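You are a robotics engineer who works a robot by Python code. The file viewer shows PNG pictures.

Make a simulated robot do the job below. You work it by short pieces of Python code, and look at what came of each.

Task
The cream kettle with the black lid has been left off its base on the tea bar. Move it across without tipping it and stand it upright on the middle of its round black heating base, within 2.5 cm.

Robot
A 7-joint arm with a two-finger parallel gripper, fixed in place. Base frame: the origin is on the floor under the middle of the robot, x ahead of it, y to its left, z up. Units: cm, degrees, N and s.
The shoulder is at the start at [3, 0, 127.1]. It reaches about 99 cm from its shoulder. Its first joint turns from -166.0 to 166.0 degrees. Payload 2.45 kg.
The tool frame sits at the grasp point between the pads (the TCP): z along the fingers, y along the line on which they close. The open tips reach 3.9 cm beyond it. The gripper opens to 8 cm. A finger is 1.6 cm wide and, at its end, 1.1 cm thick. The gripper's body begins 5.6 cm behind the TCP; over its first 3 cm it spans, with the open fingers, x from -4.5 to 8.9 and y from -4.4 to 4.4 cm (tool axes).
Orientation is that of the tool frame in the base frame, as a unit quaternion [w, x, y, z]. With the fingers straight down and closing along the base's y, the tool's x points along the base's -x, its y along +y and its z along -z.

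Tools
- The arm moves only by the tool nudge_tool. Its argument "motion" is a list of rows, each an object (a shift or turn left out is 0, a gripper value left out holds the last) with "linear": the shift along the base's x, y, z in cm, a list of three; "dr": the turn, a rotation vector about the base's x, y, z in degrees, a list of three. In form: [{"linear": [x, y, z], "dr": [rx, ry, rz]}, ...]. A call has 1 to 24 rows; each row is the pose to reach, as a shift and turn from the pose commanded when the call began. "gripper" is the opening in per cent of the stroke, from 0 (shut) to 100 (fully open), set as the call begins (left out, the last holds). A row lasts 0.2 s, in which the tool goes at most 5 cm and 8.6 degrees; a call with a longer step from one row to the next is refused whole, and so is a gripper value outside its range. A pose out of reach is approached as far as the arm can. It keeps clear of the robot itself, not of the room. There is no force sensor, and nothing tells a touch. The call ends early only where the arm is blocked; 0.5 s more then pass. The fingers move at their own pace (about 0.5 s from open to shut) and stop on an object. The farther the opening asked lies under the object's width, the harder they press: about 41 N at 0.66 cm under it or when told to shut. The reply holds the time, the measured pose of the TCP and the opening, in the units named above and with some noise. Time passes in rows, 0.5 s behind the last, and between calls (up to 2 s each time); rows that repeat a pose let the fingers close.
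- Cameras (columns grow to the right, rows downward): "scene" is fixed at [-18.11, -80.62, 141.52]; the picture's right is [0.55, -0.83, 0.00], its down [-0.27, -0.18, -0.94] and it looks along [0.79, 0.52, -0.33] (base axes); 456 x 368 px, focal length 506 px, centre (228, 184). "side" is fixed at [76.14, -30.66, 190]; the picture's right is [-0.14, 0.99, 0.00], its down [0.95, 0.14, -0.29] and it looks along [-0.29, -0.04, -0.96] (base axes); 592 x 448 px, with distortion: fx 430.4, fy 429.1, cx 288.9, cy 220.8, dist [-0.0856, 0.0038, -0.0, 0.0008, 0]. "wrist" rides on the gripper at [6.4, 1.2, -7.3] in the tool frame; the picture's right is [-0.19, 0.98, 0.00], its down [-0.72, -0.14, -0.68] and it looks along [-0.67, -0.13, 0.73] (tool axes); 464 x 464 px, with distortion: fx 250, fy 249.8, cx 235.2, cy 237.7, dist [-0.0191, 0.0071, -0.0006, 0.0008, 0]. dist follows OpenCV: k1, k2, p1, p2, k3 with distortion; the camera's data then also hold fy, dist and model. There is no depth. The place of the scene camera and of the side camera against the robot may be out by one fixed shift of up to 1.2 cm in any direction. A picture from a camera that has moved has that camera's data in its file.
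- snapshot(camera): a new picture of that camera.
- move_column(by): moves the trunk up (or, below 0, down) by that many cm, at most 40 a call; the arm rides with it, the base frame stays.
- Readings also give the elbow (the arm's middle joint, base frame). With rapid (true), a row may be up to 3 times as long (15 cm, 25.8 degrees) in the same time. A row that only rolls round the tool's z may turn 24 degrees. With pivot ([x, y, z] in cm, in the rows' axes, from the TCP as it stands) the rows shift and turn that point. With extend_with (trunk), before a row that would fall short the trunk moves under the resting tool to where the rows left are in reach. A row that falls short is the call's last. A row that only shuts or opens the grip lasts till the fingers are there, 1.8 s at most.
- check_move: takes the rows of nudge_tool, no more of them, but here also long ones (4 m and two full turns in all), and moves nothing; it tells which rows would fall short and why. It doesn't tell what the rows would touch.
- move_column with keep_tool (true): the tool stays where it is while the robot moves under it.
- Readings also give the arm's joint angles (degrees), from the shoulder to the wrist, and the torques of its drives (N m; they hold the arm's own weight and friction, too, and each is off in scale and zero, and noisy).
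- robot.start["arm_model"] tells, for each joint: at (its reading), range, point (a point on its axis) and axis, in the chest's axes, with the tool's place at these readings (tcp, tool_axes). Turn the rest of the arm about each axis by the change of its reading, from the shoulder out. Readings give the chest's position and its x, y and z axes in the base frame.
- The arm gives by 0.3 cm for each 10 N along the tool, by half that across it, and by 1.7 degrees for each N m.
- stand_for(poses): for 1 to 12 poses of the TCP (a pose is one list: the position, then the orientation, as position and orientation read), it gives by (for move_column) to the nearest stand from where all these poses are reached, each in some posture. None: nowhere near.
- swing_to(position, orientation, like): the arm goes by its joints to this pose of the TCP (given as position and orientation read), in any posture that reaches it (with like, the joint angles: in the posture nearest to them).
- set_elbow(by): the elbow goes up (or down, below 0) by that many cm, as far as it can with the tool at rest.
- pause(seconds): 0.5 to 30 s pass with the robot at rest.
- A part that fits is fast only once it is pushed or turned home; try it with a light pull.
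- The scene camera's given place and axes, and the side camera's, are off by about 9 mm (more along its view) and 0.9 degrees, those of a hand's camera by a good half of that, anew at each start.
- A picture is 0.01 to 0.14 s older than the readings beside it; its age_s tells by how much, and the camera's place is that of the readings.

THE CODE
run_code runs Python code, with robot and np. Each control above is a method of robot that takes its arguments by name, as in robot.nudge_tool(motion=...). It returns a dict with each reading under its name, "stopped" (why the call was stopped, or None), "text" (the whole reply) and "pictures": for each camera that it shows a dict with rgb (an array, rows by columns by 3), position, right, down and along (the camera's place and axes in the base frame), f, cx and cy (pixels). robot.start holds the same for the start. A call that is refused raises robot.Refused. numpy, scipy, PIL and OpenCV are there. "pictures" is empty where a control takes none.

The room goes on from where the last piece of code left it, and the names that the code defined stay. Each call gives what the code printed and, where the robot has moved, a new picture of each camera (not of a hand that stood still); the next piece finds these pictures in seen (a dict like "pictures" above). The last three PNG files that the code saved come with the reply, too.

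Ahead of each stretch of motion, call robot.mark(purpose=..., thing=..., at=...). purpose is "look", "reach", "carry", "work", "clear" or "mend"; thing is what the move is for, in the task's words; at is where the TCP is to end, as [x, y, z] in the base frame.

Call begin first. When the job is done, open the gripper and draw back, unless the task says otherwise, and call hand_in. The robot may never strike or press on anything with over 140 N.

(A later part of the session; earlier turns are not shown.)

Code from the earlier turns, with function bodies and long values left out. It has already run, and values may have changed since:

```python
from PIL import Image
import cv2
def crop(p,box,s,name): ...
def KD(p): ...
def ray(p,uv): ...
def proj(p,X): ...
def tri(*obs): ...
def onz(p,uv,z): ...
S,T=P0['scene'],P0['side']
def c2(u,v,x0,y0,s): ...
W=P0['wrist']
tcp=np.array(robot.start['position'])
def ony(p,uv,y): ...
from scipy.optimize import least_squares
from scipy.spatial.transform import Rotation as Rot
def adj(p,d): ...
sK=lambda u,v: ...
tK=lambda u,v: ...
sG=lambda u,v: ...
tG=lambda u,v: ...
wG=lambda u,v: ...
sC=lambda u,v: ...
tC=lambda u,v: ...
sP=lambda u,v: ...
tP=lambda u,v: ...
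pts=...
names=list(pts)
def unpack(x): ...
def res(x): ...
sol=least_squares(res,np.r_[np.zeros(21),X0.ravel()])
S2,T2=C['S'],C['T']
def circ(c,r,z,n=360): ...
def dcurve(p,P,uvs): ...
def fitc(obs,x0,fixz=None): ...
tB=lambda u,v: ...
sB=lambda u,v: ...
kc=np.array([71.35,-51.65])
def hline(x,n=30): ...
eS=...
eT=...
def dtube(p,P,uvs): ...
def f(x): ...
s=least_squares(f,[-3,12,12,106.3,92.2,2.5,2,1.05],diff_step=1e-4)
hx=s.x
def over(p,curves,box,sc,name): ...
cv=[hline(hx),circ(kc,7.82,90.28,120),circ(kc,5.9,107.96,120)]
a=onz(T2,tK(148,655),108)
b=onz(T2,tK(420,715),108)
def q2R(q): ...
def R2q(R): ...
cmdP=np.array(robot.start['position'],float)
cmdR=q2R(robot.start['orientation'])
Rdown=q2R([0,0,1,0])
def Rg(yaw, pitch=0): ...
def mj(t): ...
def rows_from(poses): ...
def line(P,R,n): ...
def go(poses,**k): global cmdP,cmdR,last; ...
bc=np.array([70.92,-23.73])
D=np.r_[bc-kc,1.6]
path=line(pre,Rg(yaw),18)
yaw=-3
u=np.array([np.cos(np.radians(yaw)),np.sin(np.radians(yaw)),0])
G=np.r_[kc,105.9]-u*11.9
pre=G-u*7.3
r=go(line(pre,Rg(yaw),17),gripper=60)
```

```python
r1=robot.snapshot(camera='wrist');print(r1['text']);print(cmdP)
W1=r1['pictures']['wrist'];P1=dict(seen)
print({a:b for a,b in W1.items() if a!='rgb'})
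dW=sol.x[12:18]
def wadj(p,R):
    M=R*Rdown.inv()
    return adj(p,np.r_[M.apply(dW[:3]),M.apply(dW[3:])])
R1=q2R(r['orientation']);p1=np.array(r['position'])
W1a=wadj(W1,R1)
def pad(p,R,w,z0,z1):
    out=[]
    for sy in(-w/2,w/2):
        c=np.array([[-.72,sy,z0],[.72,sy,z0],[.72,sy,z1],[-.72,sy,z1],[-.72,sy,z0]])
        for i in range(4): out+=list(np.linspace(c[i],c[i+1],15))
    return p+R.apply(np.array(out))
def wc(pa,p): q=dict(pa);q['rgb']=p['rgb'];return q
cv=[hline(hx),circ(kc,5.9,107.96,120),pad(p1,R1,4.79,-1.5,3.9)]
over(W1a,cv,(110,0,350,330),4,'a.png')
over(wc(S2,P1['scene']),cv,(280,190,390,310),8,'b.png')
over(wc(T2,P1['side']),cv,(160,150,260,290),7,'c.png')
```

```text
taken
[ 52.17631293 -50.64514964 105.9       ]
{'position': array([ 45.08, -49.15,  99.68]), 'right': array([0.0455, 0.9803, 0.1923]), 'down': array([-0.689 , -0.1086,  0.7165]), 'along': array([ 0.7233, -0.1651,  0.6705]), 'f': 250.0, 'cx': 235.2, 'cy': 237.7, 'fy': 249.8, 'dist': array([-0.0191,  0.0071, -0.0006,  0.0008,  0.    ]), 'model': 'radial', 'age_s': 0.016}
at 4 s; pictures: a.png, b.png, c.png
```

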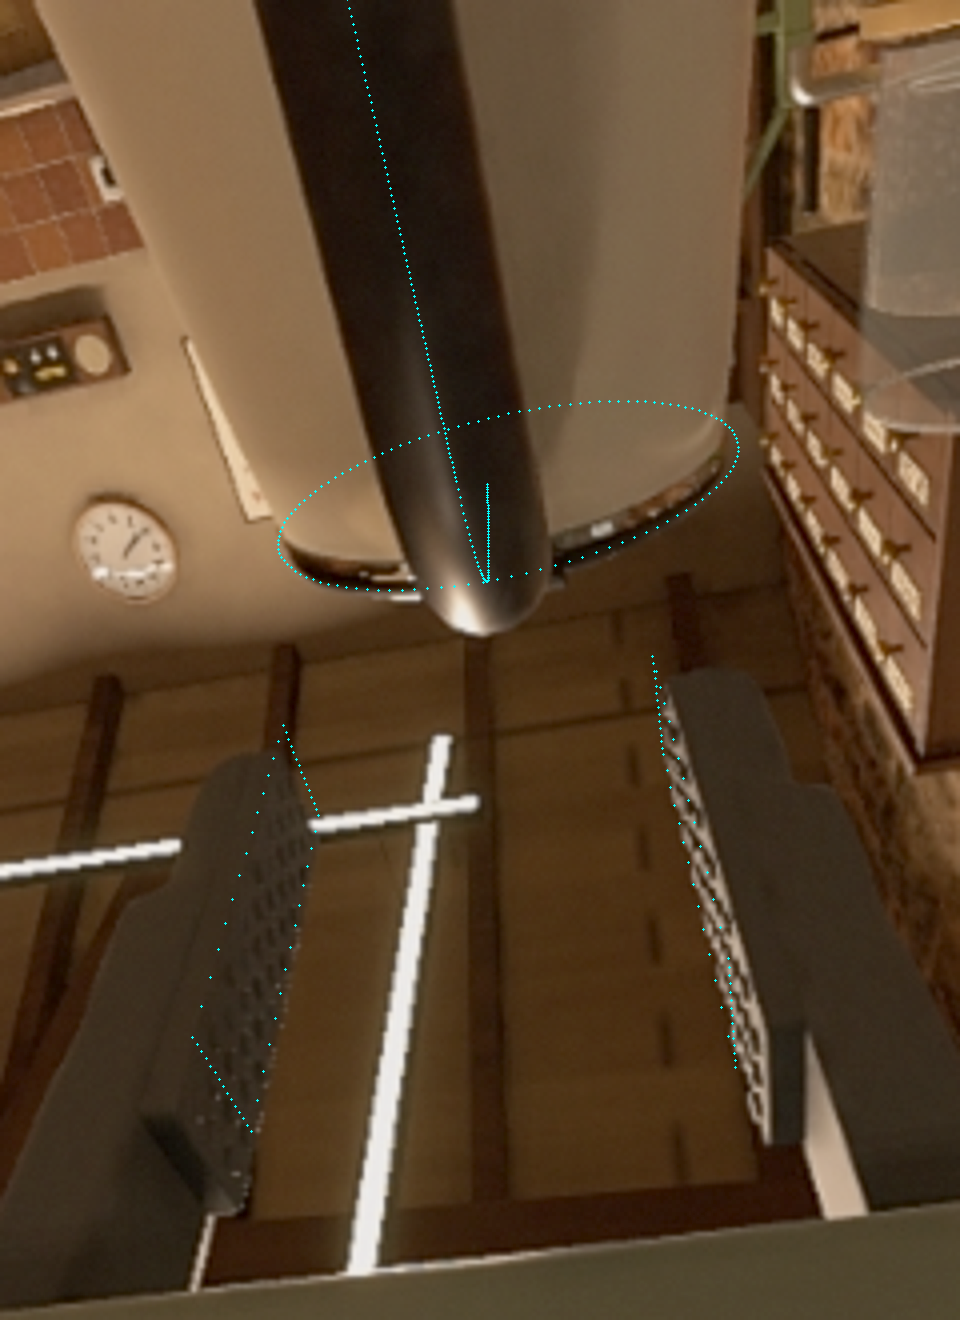

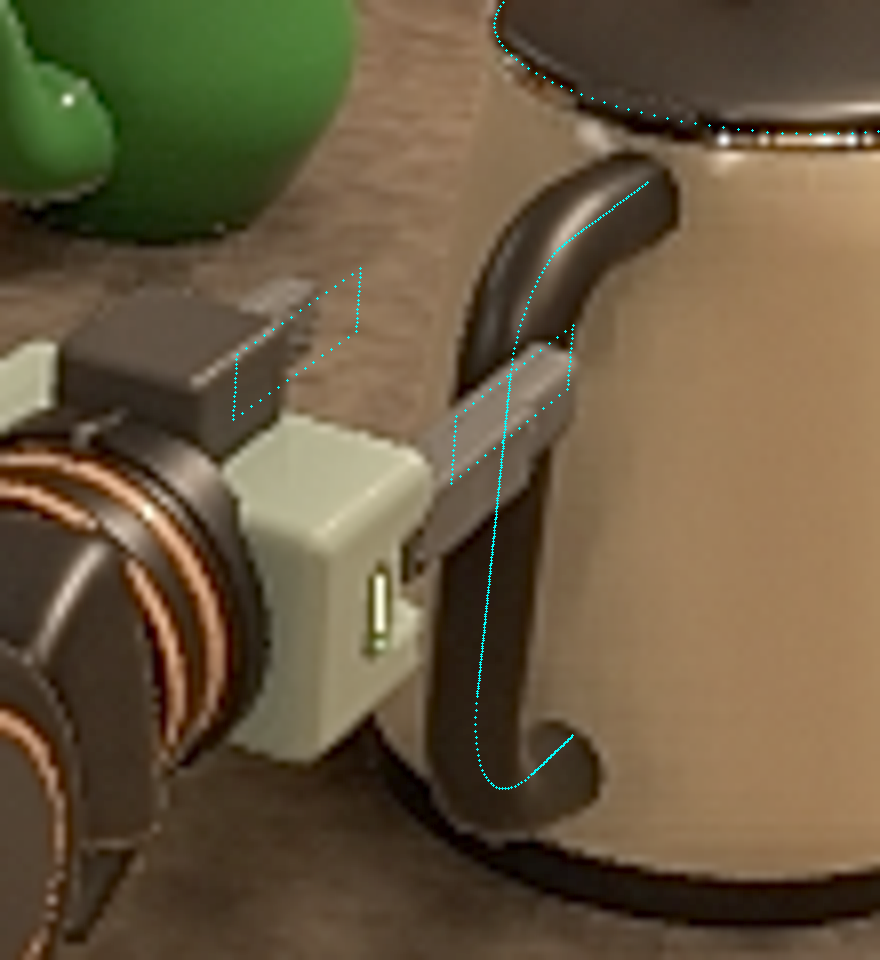

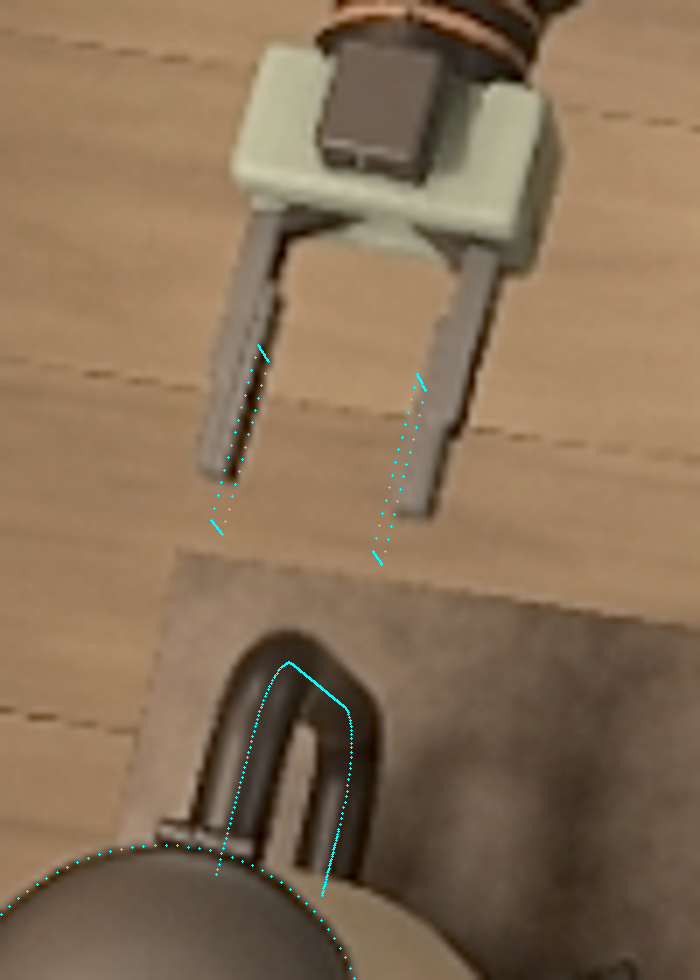

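```python
def cropg(p,box,s,name,g=.55):
    im=Image.fromarray((255*(np.asarray(p['rgb'])/255.)**g).astype(np.uint8)).crop(box)
    im.resize((im.width*s,im.height*s),Image.BICUBIC).save(name)
cropg(W1,(130,150,330,320),6,'a.png')
cropg(P1['scene'],(295,215,365,275),14,'b.png',.8)
cropg(P1['side'],(180,160,250,235),12,'c.png',.8)
# tool pose from camera pose
Mc=np.array([W['right'],W['down'],W['along']]).T
Rtc=Rdown.inv().as_matrix()@Mc; ptc=Rdown.inv().apply(W['position']-tcp)
def toolpose(w):
    R=Rot.from_matrix(np.array([w['right'],w['down'],w['along']]).T@Rtc.T);return w['position']-R.apply(ptc),R
for w in (W1,P1['wrist'],robot.snapshot(camera='wrist')['pictures']['wrist']):
    p,R=toolpose(w);print(p.round(2),np.degrees((R*cmdR.inv()).as_rotvec()).round(2))
print(ptc)
```

```text
[ 52.31 -50.76 106.12] [-0.2  -0.18  0.36]
[ 52.31 -50.76 106.12] [-0.2  -0.18  0.36]
[ 52.31 -50.76 106.12] [-0.2  -0.18  0.36]
[ 6.41  1.3  -7.32]
at 4 s; pictures: a.png, b.png, c.png
```

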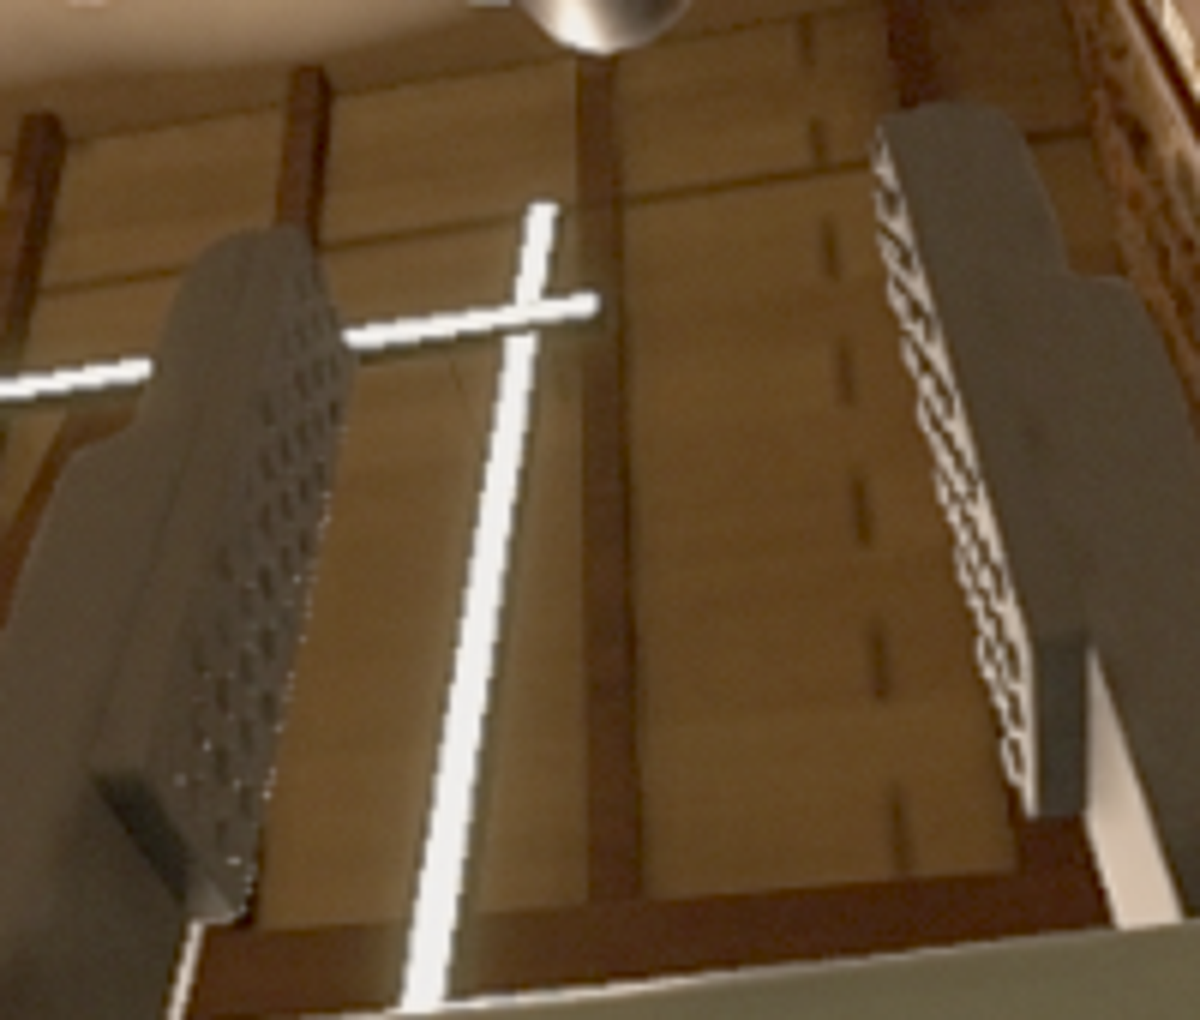

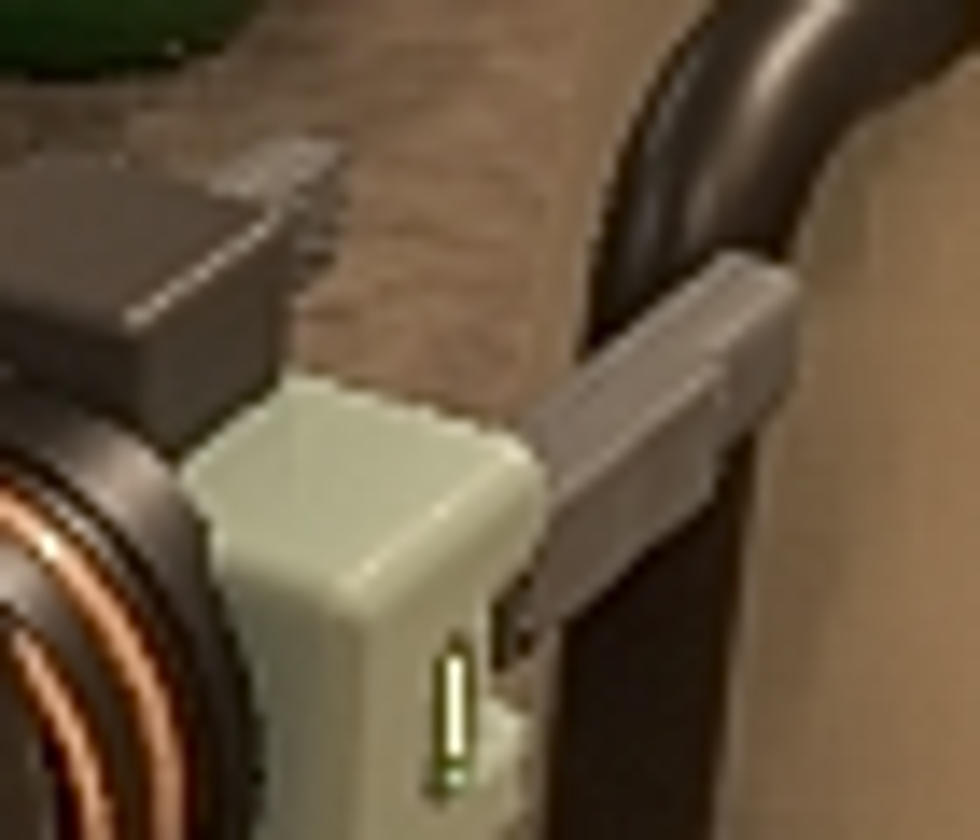

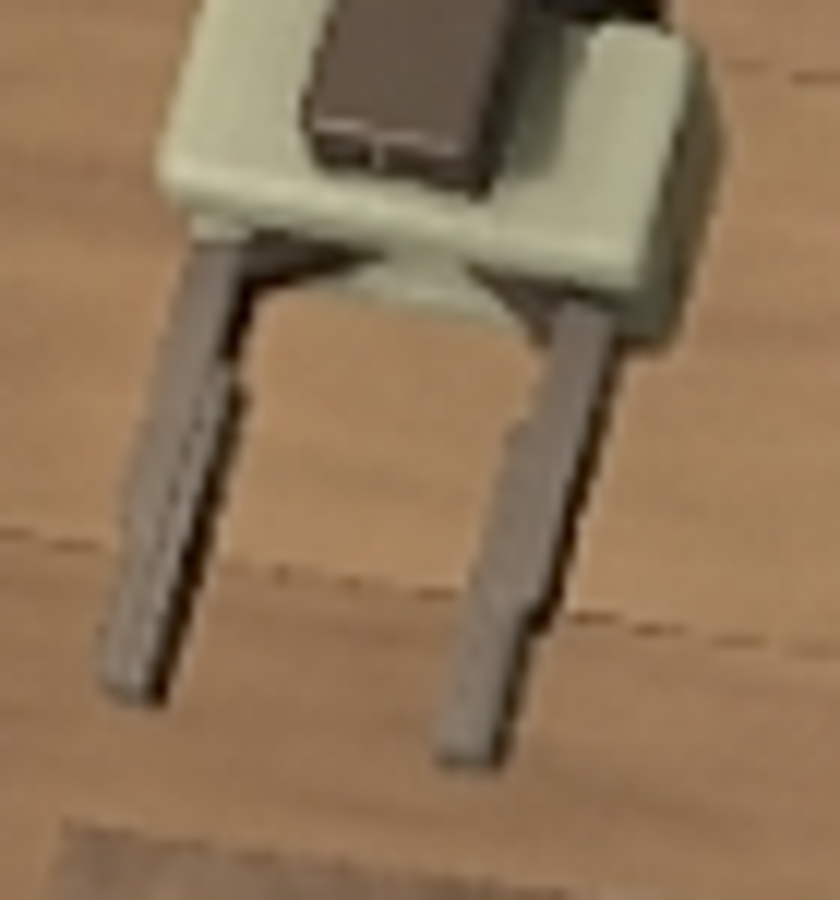

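```python
p1=np.array([52.25,-50.78,106.12]);R1=toolpose(W1)[1]
wA=lambda u,v:c2(u,v,130,150,6); sA=lambda u,v:c2(u,v,295,215,14); tA=lambda u,v:c2(u,v,180,160,12); wH=lambda u,v:c2(u,v,110,0,4)
# (camera, pixel, tool x sign, y, front/rear)
k0=[('W',wG(317,160),1,-4,1),('W',wG(347,220),-1,-4,1),('W',wG(765,78),1,4,1),('W',wG(765,150),-1,4,1),
 ('W',wG(212,405),1,-4,0),('W',wG(265,468),-1,-4,0),('W',wG(878,295),1,4,0),('W',wG(870,385),-1,4,0),
 ('S',sG(280,745),1,4,1),('S',sG(350,710),-1,4,1),('S',sG(650,918),1,-5,1),('S',sG(718,882),-1,-5,1),
 ('S',sG(240,430),1,4,0),('S',sG(308,398),-1,4,0),('T',tG(192,640),-1,-4.5,1),('T',tG(678,700),-1,4.5,1)]
h=2.4
k1=[('W',wA(303,228),1,-h,1),('W',wA(358,355),-1,-h,1),('W',wA(148,780),1,-h,0),('W',wA(248,915),-1,-h,0),('W',wA(878,120),1,h,1),('W',wA(1030,645),1,h,0),('W',wA(1028,815),-1,h,0),
 ('S',sA(345,147),-1,h,1),('S',sA(730,252),-1,-h,1),('S',sA(800,277),-1,-h-1,1),('S',sA(795,372),1,-h-1,1),
 ('T',tA(122,694),-1,-h-.5,1),('T',tA(460,760),-1,h+.5,1),('T',tA(238,368),-1,-h,0),('T',tA(512,425),-1,h,0)]
eW=[wH(*a) for a in[(257,0),(315,225),(372,440),(405,550),(428,605),(480,636),(455,0),(500,230),(535,430),(551,530),(540,595)]]
bW=[wH(*a) for a in[(38,0),(120,190),(200,370),(755,10),(745,200),(730,390)]]
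bS=[sK(*a) for a in[(217,690),(250,520),(300,270),(697,300),(699,520),(700,730)]]
lidT=[tK(*a) for a in[(108,540),(325,320),(545,530),(175,380),(480,380),(500,660)]];lidS=[sK(*a) for a in[(310,197),(695,228),(500,283),(400,268),(620,272)]]
botT=[tK(*a) for a in[(695,590),(450,838),(620,765),(620,415),(540,360),(350,817)]];botS=[sK(*a) for a in[(217,705),(520,838),(697,765),(400,822),(620,822)]]
def rcirc(p,uvs,c,r,z):
    out=[]
    for uv in uvs:
        o,d=ray(p,uv);X=o+d*(z-o[2])/d[2];n=(X[:2]-c)/np.linalg.norm(X[:2]-c)
        t=np.array([-n[1],n[0],0]);m=np.cross(t,d);m/=np.linalg.norm(m)
        out.append((np.linalg.norm(X[:2]-c)-r)*abs(m[:2]@n))
    return np.array(out)
def rcone(p,uvs,c,r0,z0,r1,z1):
    out=[]
    for uv in uvs:
        o,d=ray(p,uv);t=np.linspace(10,130,3000);X=o+np.outer(t,d)
        out.append(np.min(np.linalg.norm(X[:,:2]-c,axis=1)-(r0+(r1-r0)*(X[:,2]-z0)/(z1-z0))))
    return np.array(out)
nP=len(names)*3
def res2(x):
    global kc,dW
    C,X=unpack(x[:21+nP]);e=x[21+nP:];r=[]
    kc=e[:2];hh=e[2:10];rb,zb,rl,zl,rt,tip0,tip1,L,hw=e[10:19];dW=x[12:18]
    C1=dict(C);C1['W']=wadj(W1,R1)
    for i,n in enumerate(names):
        for c,uv in pts[n].items(): r+=list((proj(C[c],X[i])[0]-uv)/0.8)
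    for ks,CC,p,R,tip in((k0,C,tcp,Rdown,tip0),(k1,C1,p1,R1,tip1)):
        for c,uv,sx,y,fr in ks: r+=list((proj(CC[c],p+R.apply([sx*hw,y,tip-(0 if fr else L)]))[0]-uv)/(2 if c=='W' else (1.2 if ks is k0 else .6)))
    P=hline(hh,60)
    r+=list((dtube(C['S'],P,eS)-hh[7])/.12)+list((dtube(C['T'],P,eT)-hh[7])/.12)+list((dtube(C1['W'],P,eW)-hh[7])/.07)
    r+=list(rcirc(C['T'],lidT,kc,rl,zl)/.15)+list(rcirc(C['S'],lidS,kc,rl,zl)/.15)+list(rcirc(C['T'],botT,kc,rb,zb)/.15)+list(rcirc(C['S'],botS,kc,rb,zb)/.15)
    r+=list(rcone(C['S'],bS,kc,rb,zb,rt,107)/.15)+list(rcone(C1['W'],bW,kc,rb,zb,rt,107)/.12)
    r+=list(x[0:3]/.6)+list(x[3:6]/.55)+list(x[6:9]/.6)+list(x[9:12]/.55)+list(x[12:15]/.35)+list(x[15:18]/.35)+list(x[18:21]/.5)
    a,b,c=[X[names.index(n)] for n in('corner','corner2','cornerb')]
    r+=[(a[2]-b[2])/.1,(a[0]-c[0])/.1,(a[1]-c[1])/.1,(tip0-3.85)/.1,(hh[0]+3)/.5]
    return np.array(r)
s2=least_squares(res2,np.r_[sol.x,71.35,-51.65,hx,7.82,90.28,5.9,107.96,6,3.9,2.7,5.4,.72],max_nfev=25)
rr=res2(s2.x);print(s2.cost,len(rr),np.abs(rr).max())
C,X=unpack(s2.x[:21+nP]);e=s2.x[21+nP:];hx=e[2:10];S2,T2=C['S'],C['T']
print(s2.x[:21].round(2).reshape(-1,3));print('kc',kc,'handle',hx.round(2),'rb,zb,rl,zl,rt,tip0,tip1,L,hw',e[10:].round(2))
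for n,x in zip(names,X):print(n,x.round(2))
print('base rim',fitc([(T2,[tB(*a) for a in[(128,390),(405,113),(678,400),(405,678),(210,195),(598,200),(210,597),(598,597)]]),(S2,[sB(*a) for a in[(103,235),(410,88),(724,235),(410,368),(200,330),(620,330)]])],[71,-23.7,9,90.6]))
print('base floor',fitc([(T2,[tB(*a) for a in[(162,390),(400,147),(645,395),(400,640)]]),(S2,[sB(*a) for a in[(135,250),(410,127),(690,250)]])],[71,-23.7,8,89.6]))
print(hline(hx,5)[:12].round(2))
```

```text
34.86839989338793 211 2.4487289385972697
[[-0.04  0.01  0.26]
 [ 0.15  0.31  0.92]
 [ 0.38  0.33 -0.24]
 [-0.04 -0.6   0.31]
 [-0.3   0.22  0.86]
 [ 0.43  0.15 -0.08]
 [ 0.24  0.24  0.02]]
kc [ 71.91435475 -51.77414823] handle [ -3.35  12.01  12.86 106.01  92.28   1.73   3.88   1.1 ] rb,zb,rl,zl,rt,tip0,tip1,L,hw [  7.89  89.94   5.97 107.77   5.98   3.88   2.95   5.86   0.7 ]
knob [ 73.14 -51.73 110.56]
corner [ 53.1  -59.6   88.17]
cornerb [ 53.12 -59.62  84.94]
corner2 [53.28 -4.93 88.16]
base [ 71.57 -23.47  90.31]
spout [ 85.07 -23.2   99.66]
sock1 [80.01 -6.17 99.19]
sock2 [ 79.92  -6.2  107.44]
sock3 [ 88.15  -6.01 107.49]
shelf [ 55.27 -15.56 141.9 ]
sw [ 66.35 -40.51  91.06]
base rim (array([ 71.42, -23.51,   8.93,  90.47]), np.float64(0.58))
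base floor (array([ 71.35, -23.5 ,   7.91,  89.79]), np.float64(0.58))
[[ 66.42 -51.45 106.01]
 [ 65.23 -51.38 106.01]
 [ 64.04 -51.31 106.01]
 [ 62.84 -51.24 106.01]
 [ 61.65 -51.17 106.01]
 [ 61.65 -51.17 106.01]
 [ 61.01 -51.14 105.89]
 [ 60.4  -51.1  105.51]
 [ 59.98 -51.08 104.92]
 [ 59.82 -51.07 104.29]
 [ 59.82 -51.07 104.29]
 [ 59.79 -51.07 103.86]]
at 4 s; pictures: none, as the robot has not moved
```

```python
yaw=-3.2
u=np.array([np.cos(np.radians(yaw)),np.sin(np.radians(yaw)),0])
G=np.r_[kc,105.65]-u*9.25
bc=np.array([71.39,-23.5]);D=np.r_[bc-kc,1.6]
print(G,D)
R=Rg(yaw)
seq=[G,G+[0,0,5]]+[G+D*[t,t,0]+[0,0,5] for t in(.2,.4,.6,.8,1)]+[G+D,G+D-u*6,G+D-u*13]
print(robot.check_move(motion=rows_from([(p,R) for p in seq]))['text'])
```

```text
[ 62.67877769 -51.25779931 105.65      ] [-0.52435475 28.27414823  1.6       ]
every row is in reach
at 4 s; pictures: scene, wrist, side
```

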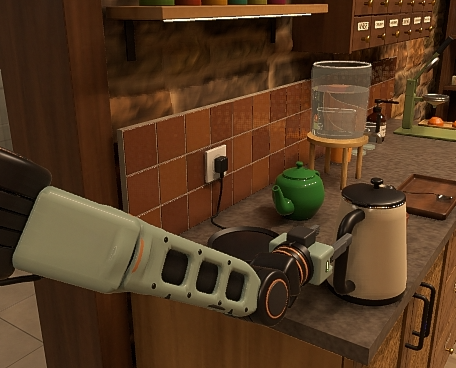

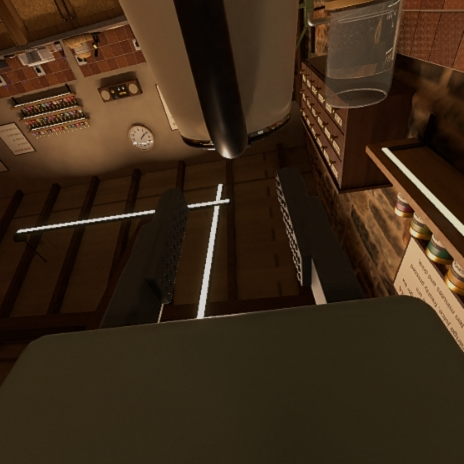

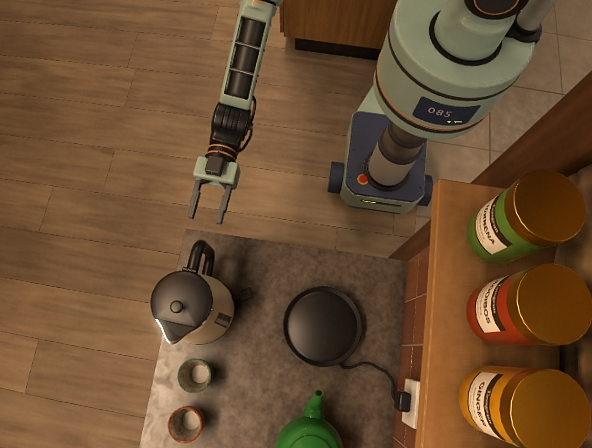

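```python
robot.mark(purpose='reach',thing='handle of the cream kettle',at=[float(v) for v in G])
r=go(line(G,R,8),gripper=44)
```

```text
t: 6.5
position: [62.47, -51.33, 105.63]
orientation: [0.707, 0.02, 0.707, -0.02]
grip_width: 3.51
joint angles: [83.0, 90.5, 57.4, 73.8, 83.6, 32.3, -166.5]
joint torques: [-0.45, -20.89, 9.23, -0.72, 0.26, 1.46, 0.06]
elbow: [11.27, -39.91, 124.57]
joints allow a turn about the tool's z of: [330.0, -80.0]
trunk travel left (down, up): [-30.0, 24.0]
chest position: [0.02, -0.1, 127.01]
chest axes: [[1.0, 0.0002, -0.0003], [-0.0002, 1.0, 0.0002], [0.0003, -0.0002, 1.0]]
at 6 s; pictures: scene, wrist, side
```

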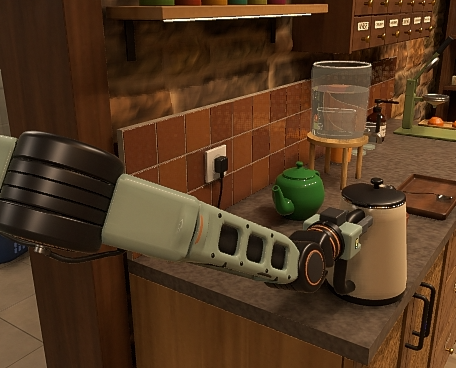

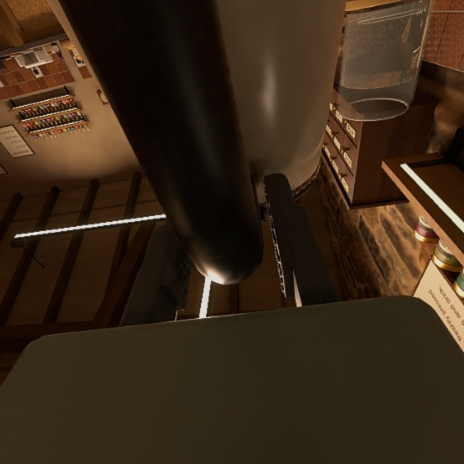

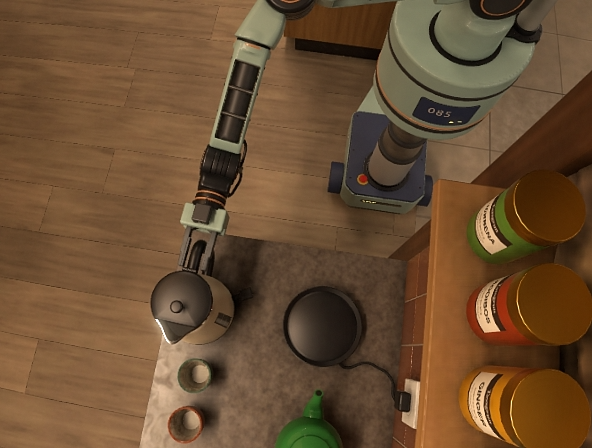

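```python
P2=dict(seen);W2=P2['wrist'];p2,R2=toolpose(W2);print(p2)
dW=s2.x[12:18];kc=e[:2]
cropg(P2['scene'],(320,190,390,260),13,'a.png',.65)
cropg(P2['side'],(170,205,235,285),12,'b.png',.7)
over(wadj(W2,R2),[hline(hx),pad(p2,R2,3.5,2.6-5.86,2.6)],(110,130,350,330),4,'c.png')
```

```text
[ 62.64764826 -51.28600888 105.7462249 ]
at 6 s; pictures: a.png, b.png, c.png
```

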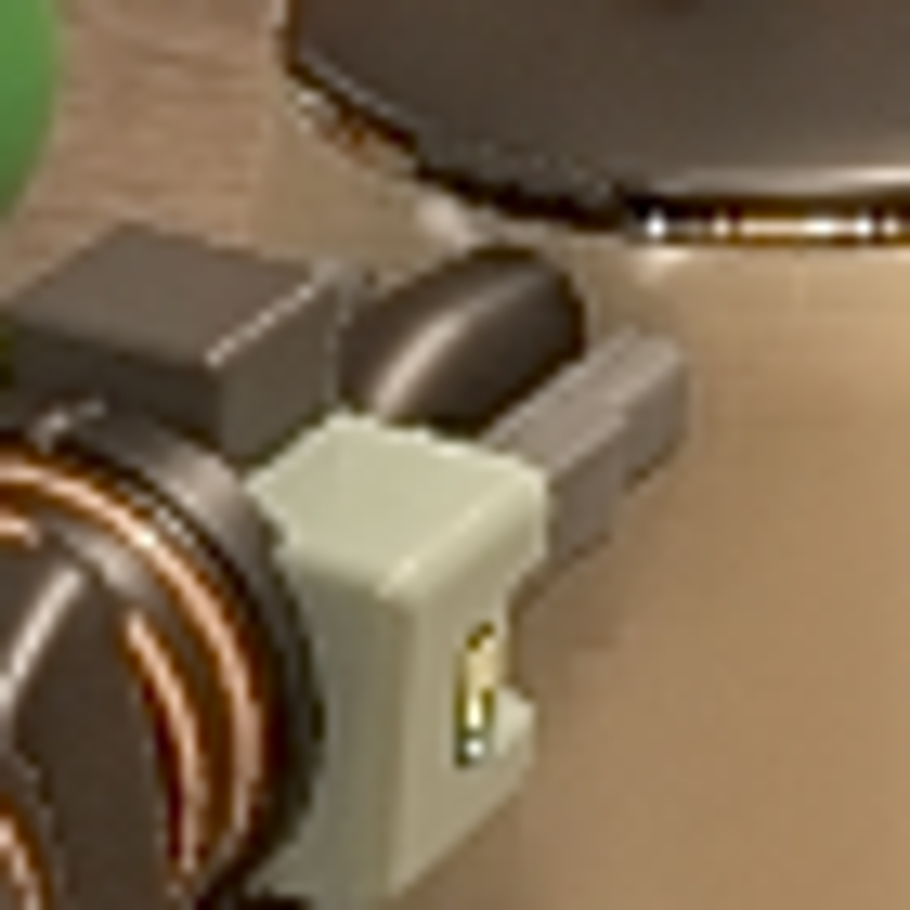

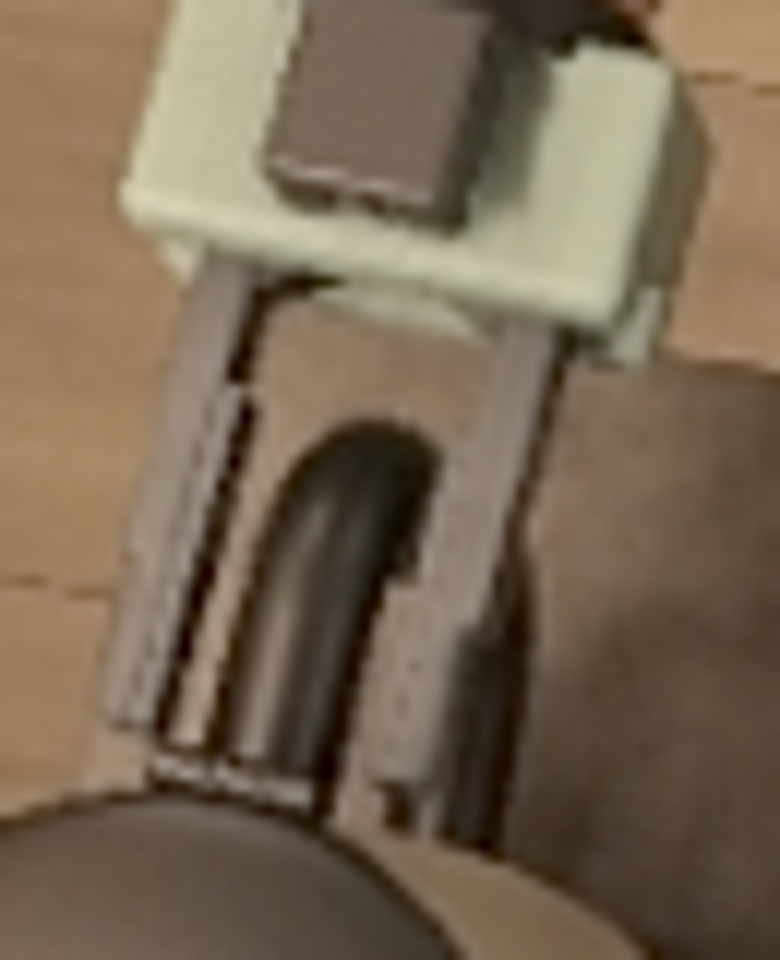

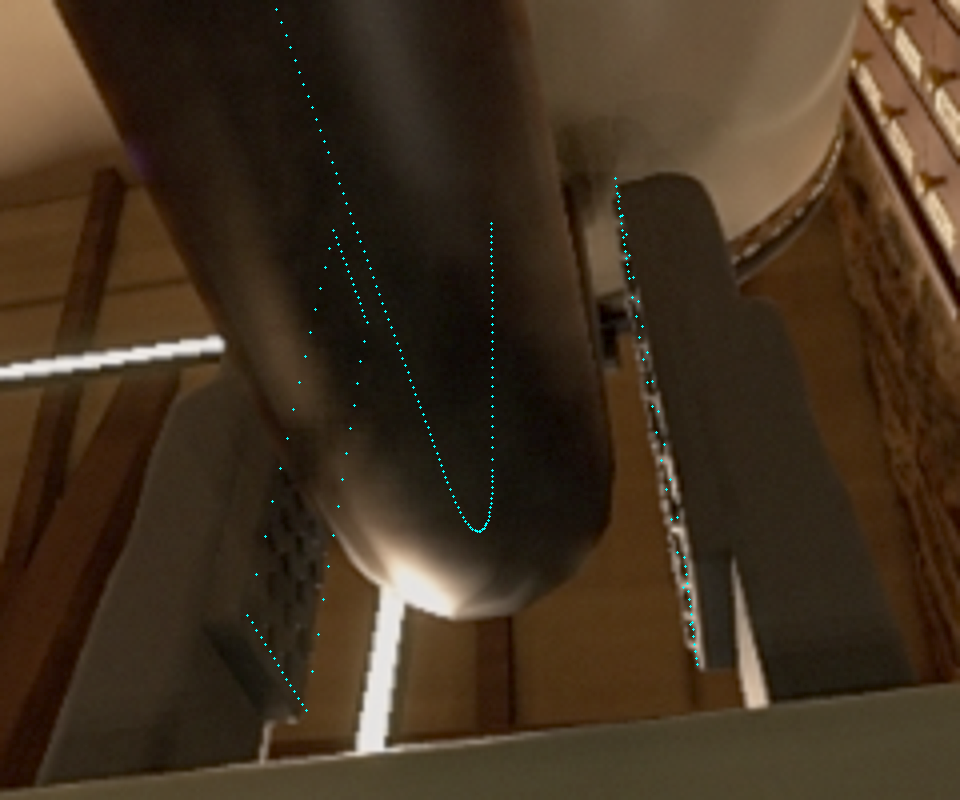

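```python
robot.mark(purpose='reach',thing='handle of the cream kettle',at=[float(v) for v in G])
r=go([(G,R)],gripper=0)
rG=r;P3=dict(seen)
```

```text
t: 7.0
position: [62.63, -51.12, 105.55]
orientation: [0.706, 0.018, 0.707, -0.019]
grip_width: 2.41
joint angles: [82.8, 90.4, 57.3, 73.7, 83.2, 32.4, -166.0]
joint torques: [0.45, -22.17, 9.24, -2.44, 0.56, 1.23, 0.06]
elbow: [11.67, -39.9, 124.83]
joints allow a turn about the tool's z of: [330.0, -80.0]
trunk travel left (down, up): [-30.0, 24.0]
chest position: [0.03, -0.08, 127.01]
chest axes: [[1.0, 0.0003, -0.0004], [-0.0003, 1.0, 0.0], [0.0004, 0.0, 1.0]]
at 7 s; pictures: scene, wrist, side
```

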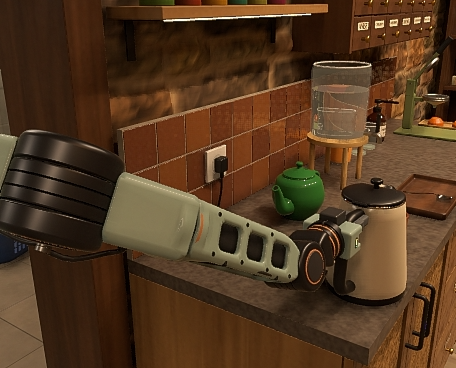

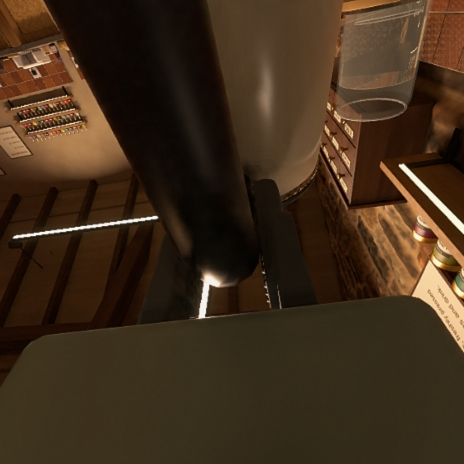

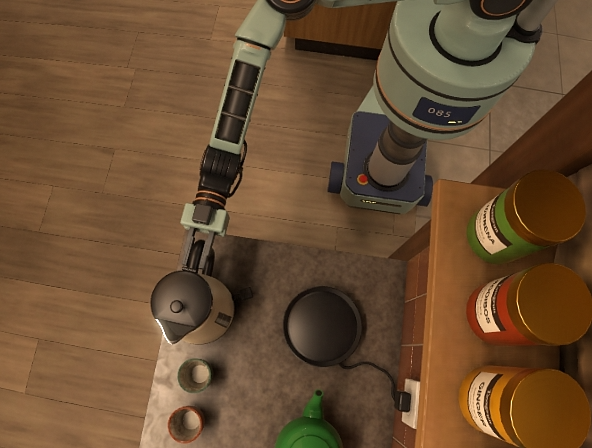

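```python
robot.mark(purpose='carry',thing='cream kettle',at=[float(v) for v in G+D])
r=go(line(G+[0,0,3],R,6))
```

```text
t: 8.8
position: [62.58, -51.42, 108.62]
orientation: [0.707, 0.02, 0.707, -0.021]
grip_width: 2.41
joint angles: [83.8, 87.9, 58.8, 76.1, 85.0, 30.5, -166.6]
joint torques: [-1.18, -25.77, 14.34, -1.74, 0.49, 4.57, 0.21]
elbow: [10.92, -39.9, 126.55]
joints allow a turn about the tool's z of: [330.0, -90.0]
trunk travel left (down, up): [-30.0, 24.0]
chest position: [0.01, -0.04, 127.1]
chest axes: [[1.0, -0.0009, -0.0007], [0.0009, 1.0, 0.0008], [0.0007, -0.0008, 1.0]]
at 9 s; pictures: scene, wrist, side
```

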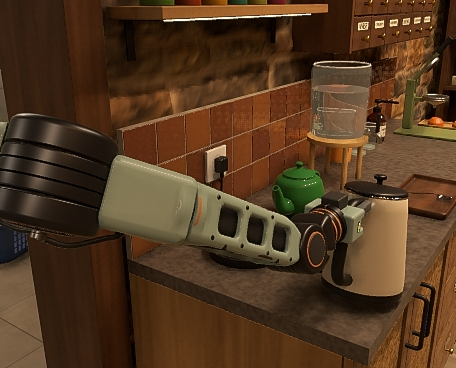

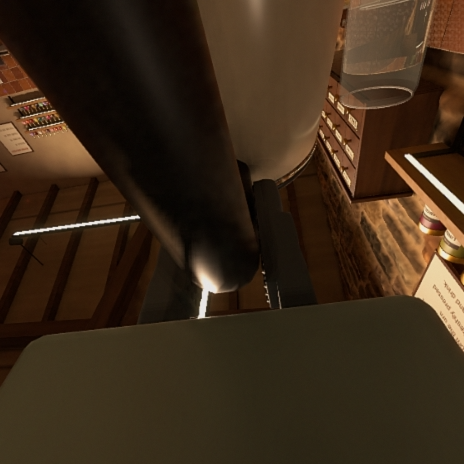

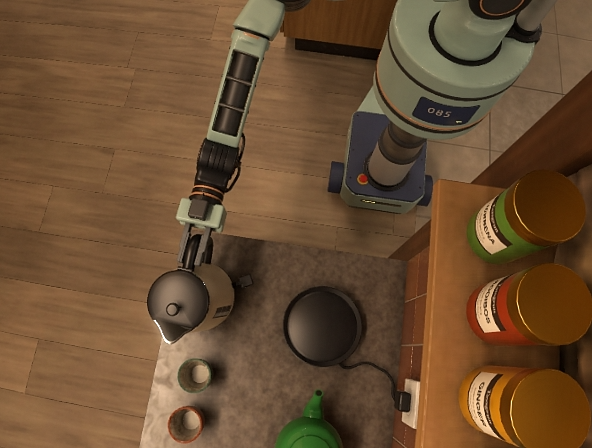

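```python
rL=r;P4=dict(seen)
cropg(P4['scene'],(305,160,425,325),6,'a.png',.7)
cropg(P4['side'],(135,215,265,355),7,'b.png',.7)
print(toolpose(P4['wrist'])[0],np.degrees((toolpose(P4['wrist'])[1]*R.inv()).as_rotvec()))
cropg(P4['wrist'],(0,0,464,464),2,'c.png',.6)
```

```text
[ 62.59275215 -51.33841096 108.67711067] [-0.18596489 -0.09181455 -0.10031386]
at 9 s; pictures: a.png, b.png, c.png
```

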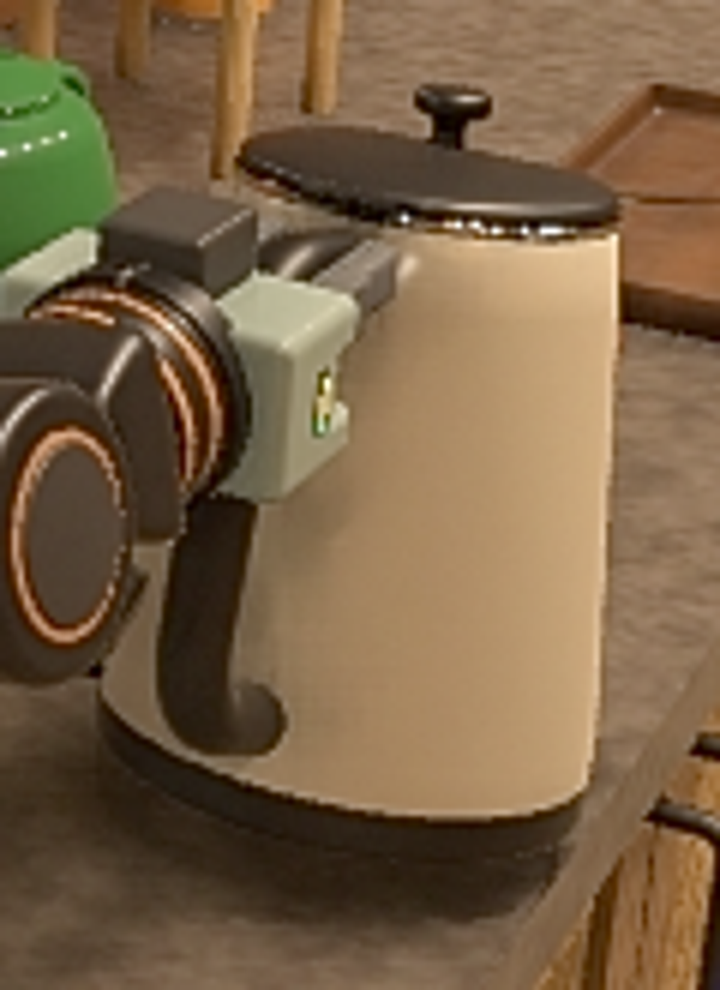

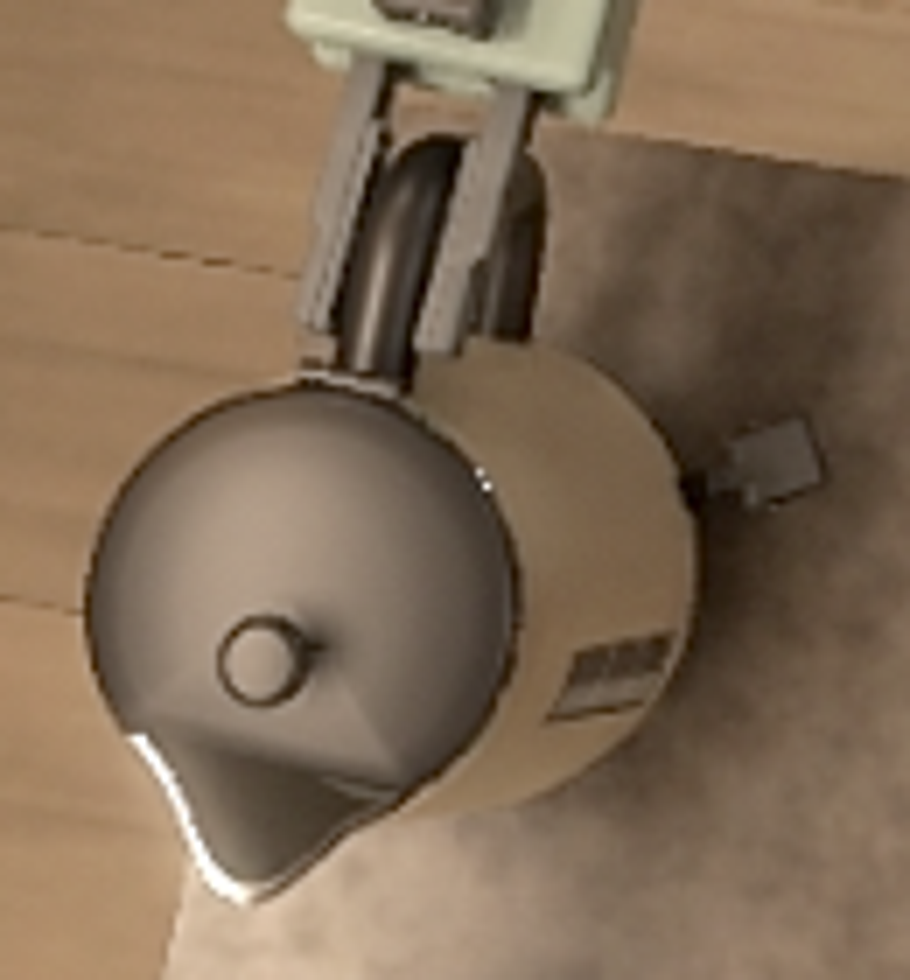

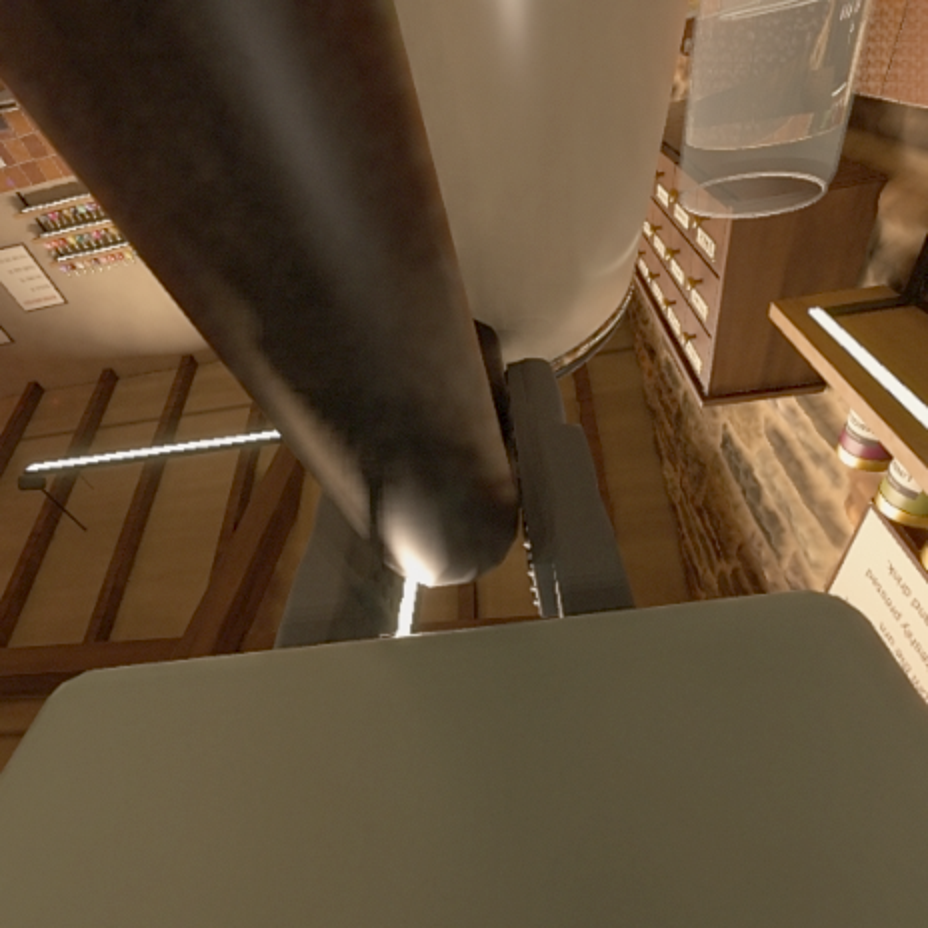

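```python
zc=88.17;kc0=np.array(e[:2]);K0=np.r_[kc0,zc]
def kpose(x,P): return Rot.from_rotvec(np.radians(x[3:6])).apply(P-K0)+x[:3]
mLid=circ(kc0,5.97,107.77,900);mBot=circ(kc0,7.89,89.94,900);mH=hline(hx,60);mKnob=X[names.index('knob')];mSw=X[names.index('sw')];mFoot=circ(kc0,7.75,zc,360)
def fitk(o,x0):
    def f(x):
        r=[]
        for key,p,uvs in o:
            if key=='lid': r+=list(dtube(p,kpose(x,mLid),uvs))
            if key=='bot': r+=list(dtube(p,kpose(x,mBot),uvs))
            if key=='h': r+=list(dtube(p,kpose(x,mH),uvs)-hx[7])
            if key=='knob': r+=list((proj(p,kpose(x,mKnob))[0]-uvs)*.2)
            if key=='sw': r+=list((proj(p,kpose(x,mSw))[0]-uvs)*.2)
        return np.array(r)
    s=least_squares(f,x0,diff_step=None,x_scale=[1,1,1,3,3,3]);print('pose',s.x.round(2),'res',np.abs(s.fun).max().round(2),'foot z',kpose(s.x,mFoot)[:,2].min().round(2),kpose(s.x,mFoot)[:,2].max().round(2));return s.x
a=lambda L:[c2(*q,305,160,6) for q in L]; b=lambda L:[c2(*q,135,215,7) for q in L]
xk=fitk([('knob',S2,a([(453,98)])[0]),('knob',T2,b([(261,661)])[0]),('sw',T2,b([(818,450)])[0]),
 ('lid',S2,a([(238,158),(620,205),(520,226),(380,215),(320,126)])),('lid',T2,b([(85,600),(300,382),(522,590),(150,440),(460,445),(470,735)])),
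 ('bot',S2,a([(100,690),(200,765),(330,805),(470,820),(585,785)])),('bot',T2,b([(697,570),(620,393),(520,343),(620,748),(520,803)])),
 ('h',S2,a([(172,555),(157,660),(170,725),(225,755),(250,520),(235,650)]))],np.r_[K0+[-1,0,1.5],0,8,0])
cv=[kpose(xk,m[::6]) for m in(mLid,mBot,mH)]+[kpose(xk,mFoot[::3])]
over(wc(S2,P4['scene']),cv,(305,160,425,325),6,'a.png')
over(wadj(P4['wrist'],R),[kpose(xk,mH),pad(toolpose(P4['wrist'])[0],R,2.41,2.3-5.86,2.3)],(0,0,464,464),2,'b.png')
pL=np.array([62.6,-51.33,108.66])
print((kpose(xk,hline(hx,5))-pL).round(2)[:22])
```

```text
pose [ 68.84 -51.96  89.51   0.59   9.19  -0.33] res 0.48 foot z 88.27 90.75
[[ 3.67 -0.47 -0.65]
 [ 2.49 -0.39 -0.46]
 [ 1.32 -0.32 -0.27]
 [ 0.14 -0.24 -0.08]
 [-1.04 -0.17  0.11]
 [-1.04 -0.17  0.11]
 [-1.69 -0.13  0.1 ]
 [-2.35 -0.08 -0.19]
 [-2.86 -0.05 -0.7 ]
 [-3.12 -0.03 -1.3 ]
 [-3.12 -0.03 -1.3 ]
 [-3.22 -0.03 -1.72]
 [-3.31 -0.02 -2.13]
 [-3.41 -0.01 -2.55]
 [-3.5  -0.01 -2.97]
 [-3.59 -0.   -3.39]
 [-3.69  0.   -3.81]
 [-3.78  0.01 -4.23]
 [-3.88  0.02 -4.64]
 [-3.97  0.02 -5.06]
 [-4.07  0.03 -5.48]
 [-4.16  0.04 -5.9 ]]
at 9 s; pictures: a.png, b.png
```

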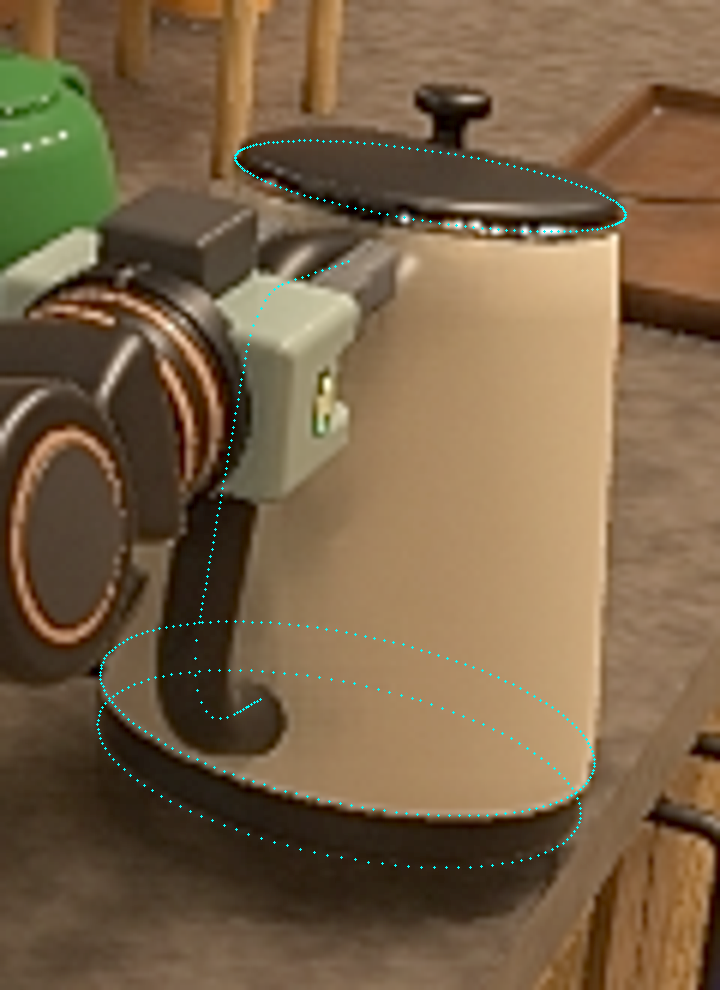

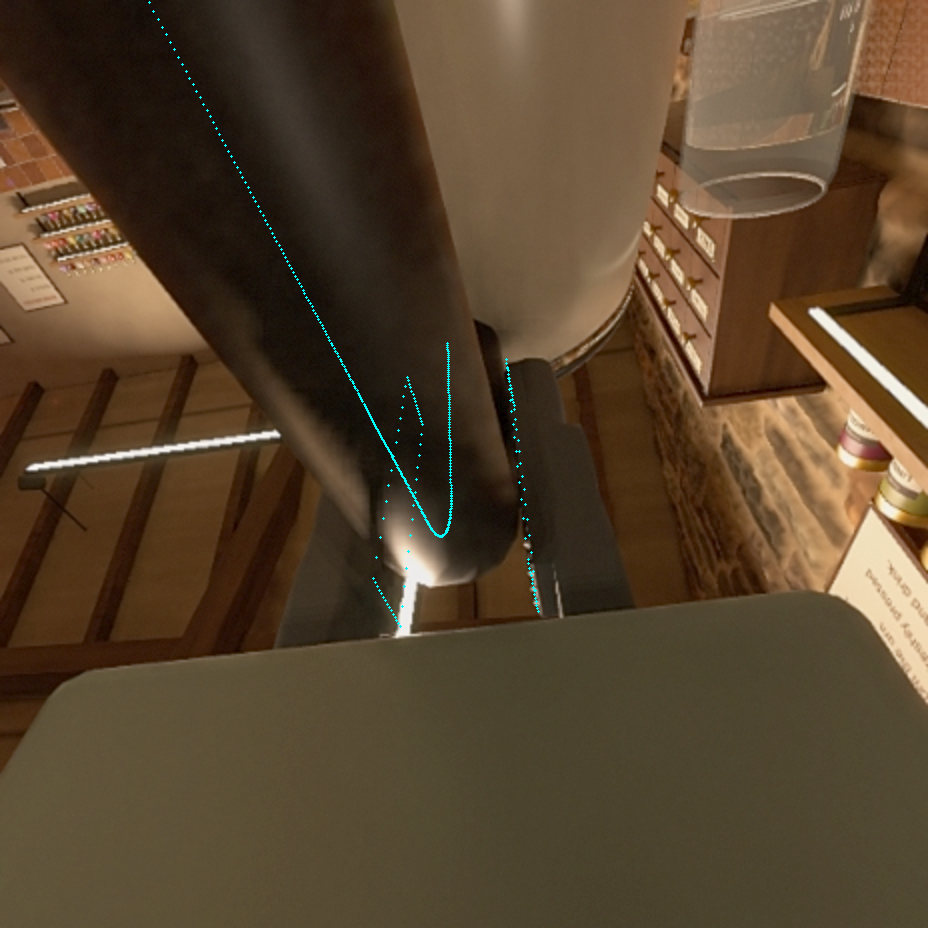

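```python
def avg(cam,n=6):
    ps=[robot.snapshot(camera=cam)['pictures'][cam] for _ in range(n)]
    q=dict(ps[-1]);q['rgb']=np.mean([p['rgb'] for p in ps],0);return q
Sa=avg('scene');Ta=avg('side')
cropg(S,(0,170,80,260),10,'a.png',.55)
cropg(Sa,(300,225,420,325),8,'b.png',.5)
cropg(P1['scene'],(255,235,345,330),10,'c.png',.5)
print(proj(S2,tcp+Rdown.apply([[6.4,1.2,-7.3],[8.9,1.2,-5.6],[8.9,1.2,-8.6]])))
print(proj(S2,pL+R.apply([[6.4,1.2,-7.3],[8.9,1.2,-5.6],[8.9,1.2,-8.6]])))
```

```text
[[ 17.81740804 232.61189677]
 [ -2.50564301 257.45618473]
 [ -7.4024403  229.36080327]]
[[325.0902989  251.33230571]
 [328.81903732 260.64601655]
 [320.65503981 267.27988448]]
at 9 s; pictures: a.png, b.png, c.png
```

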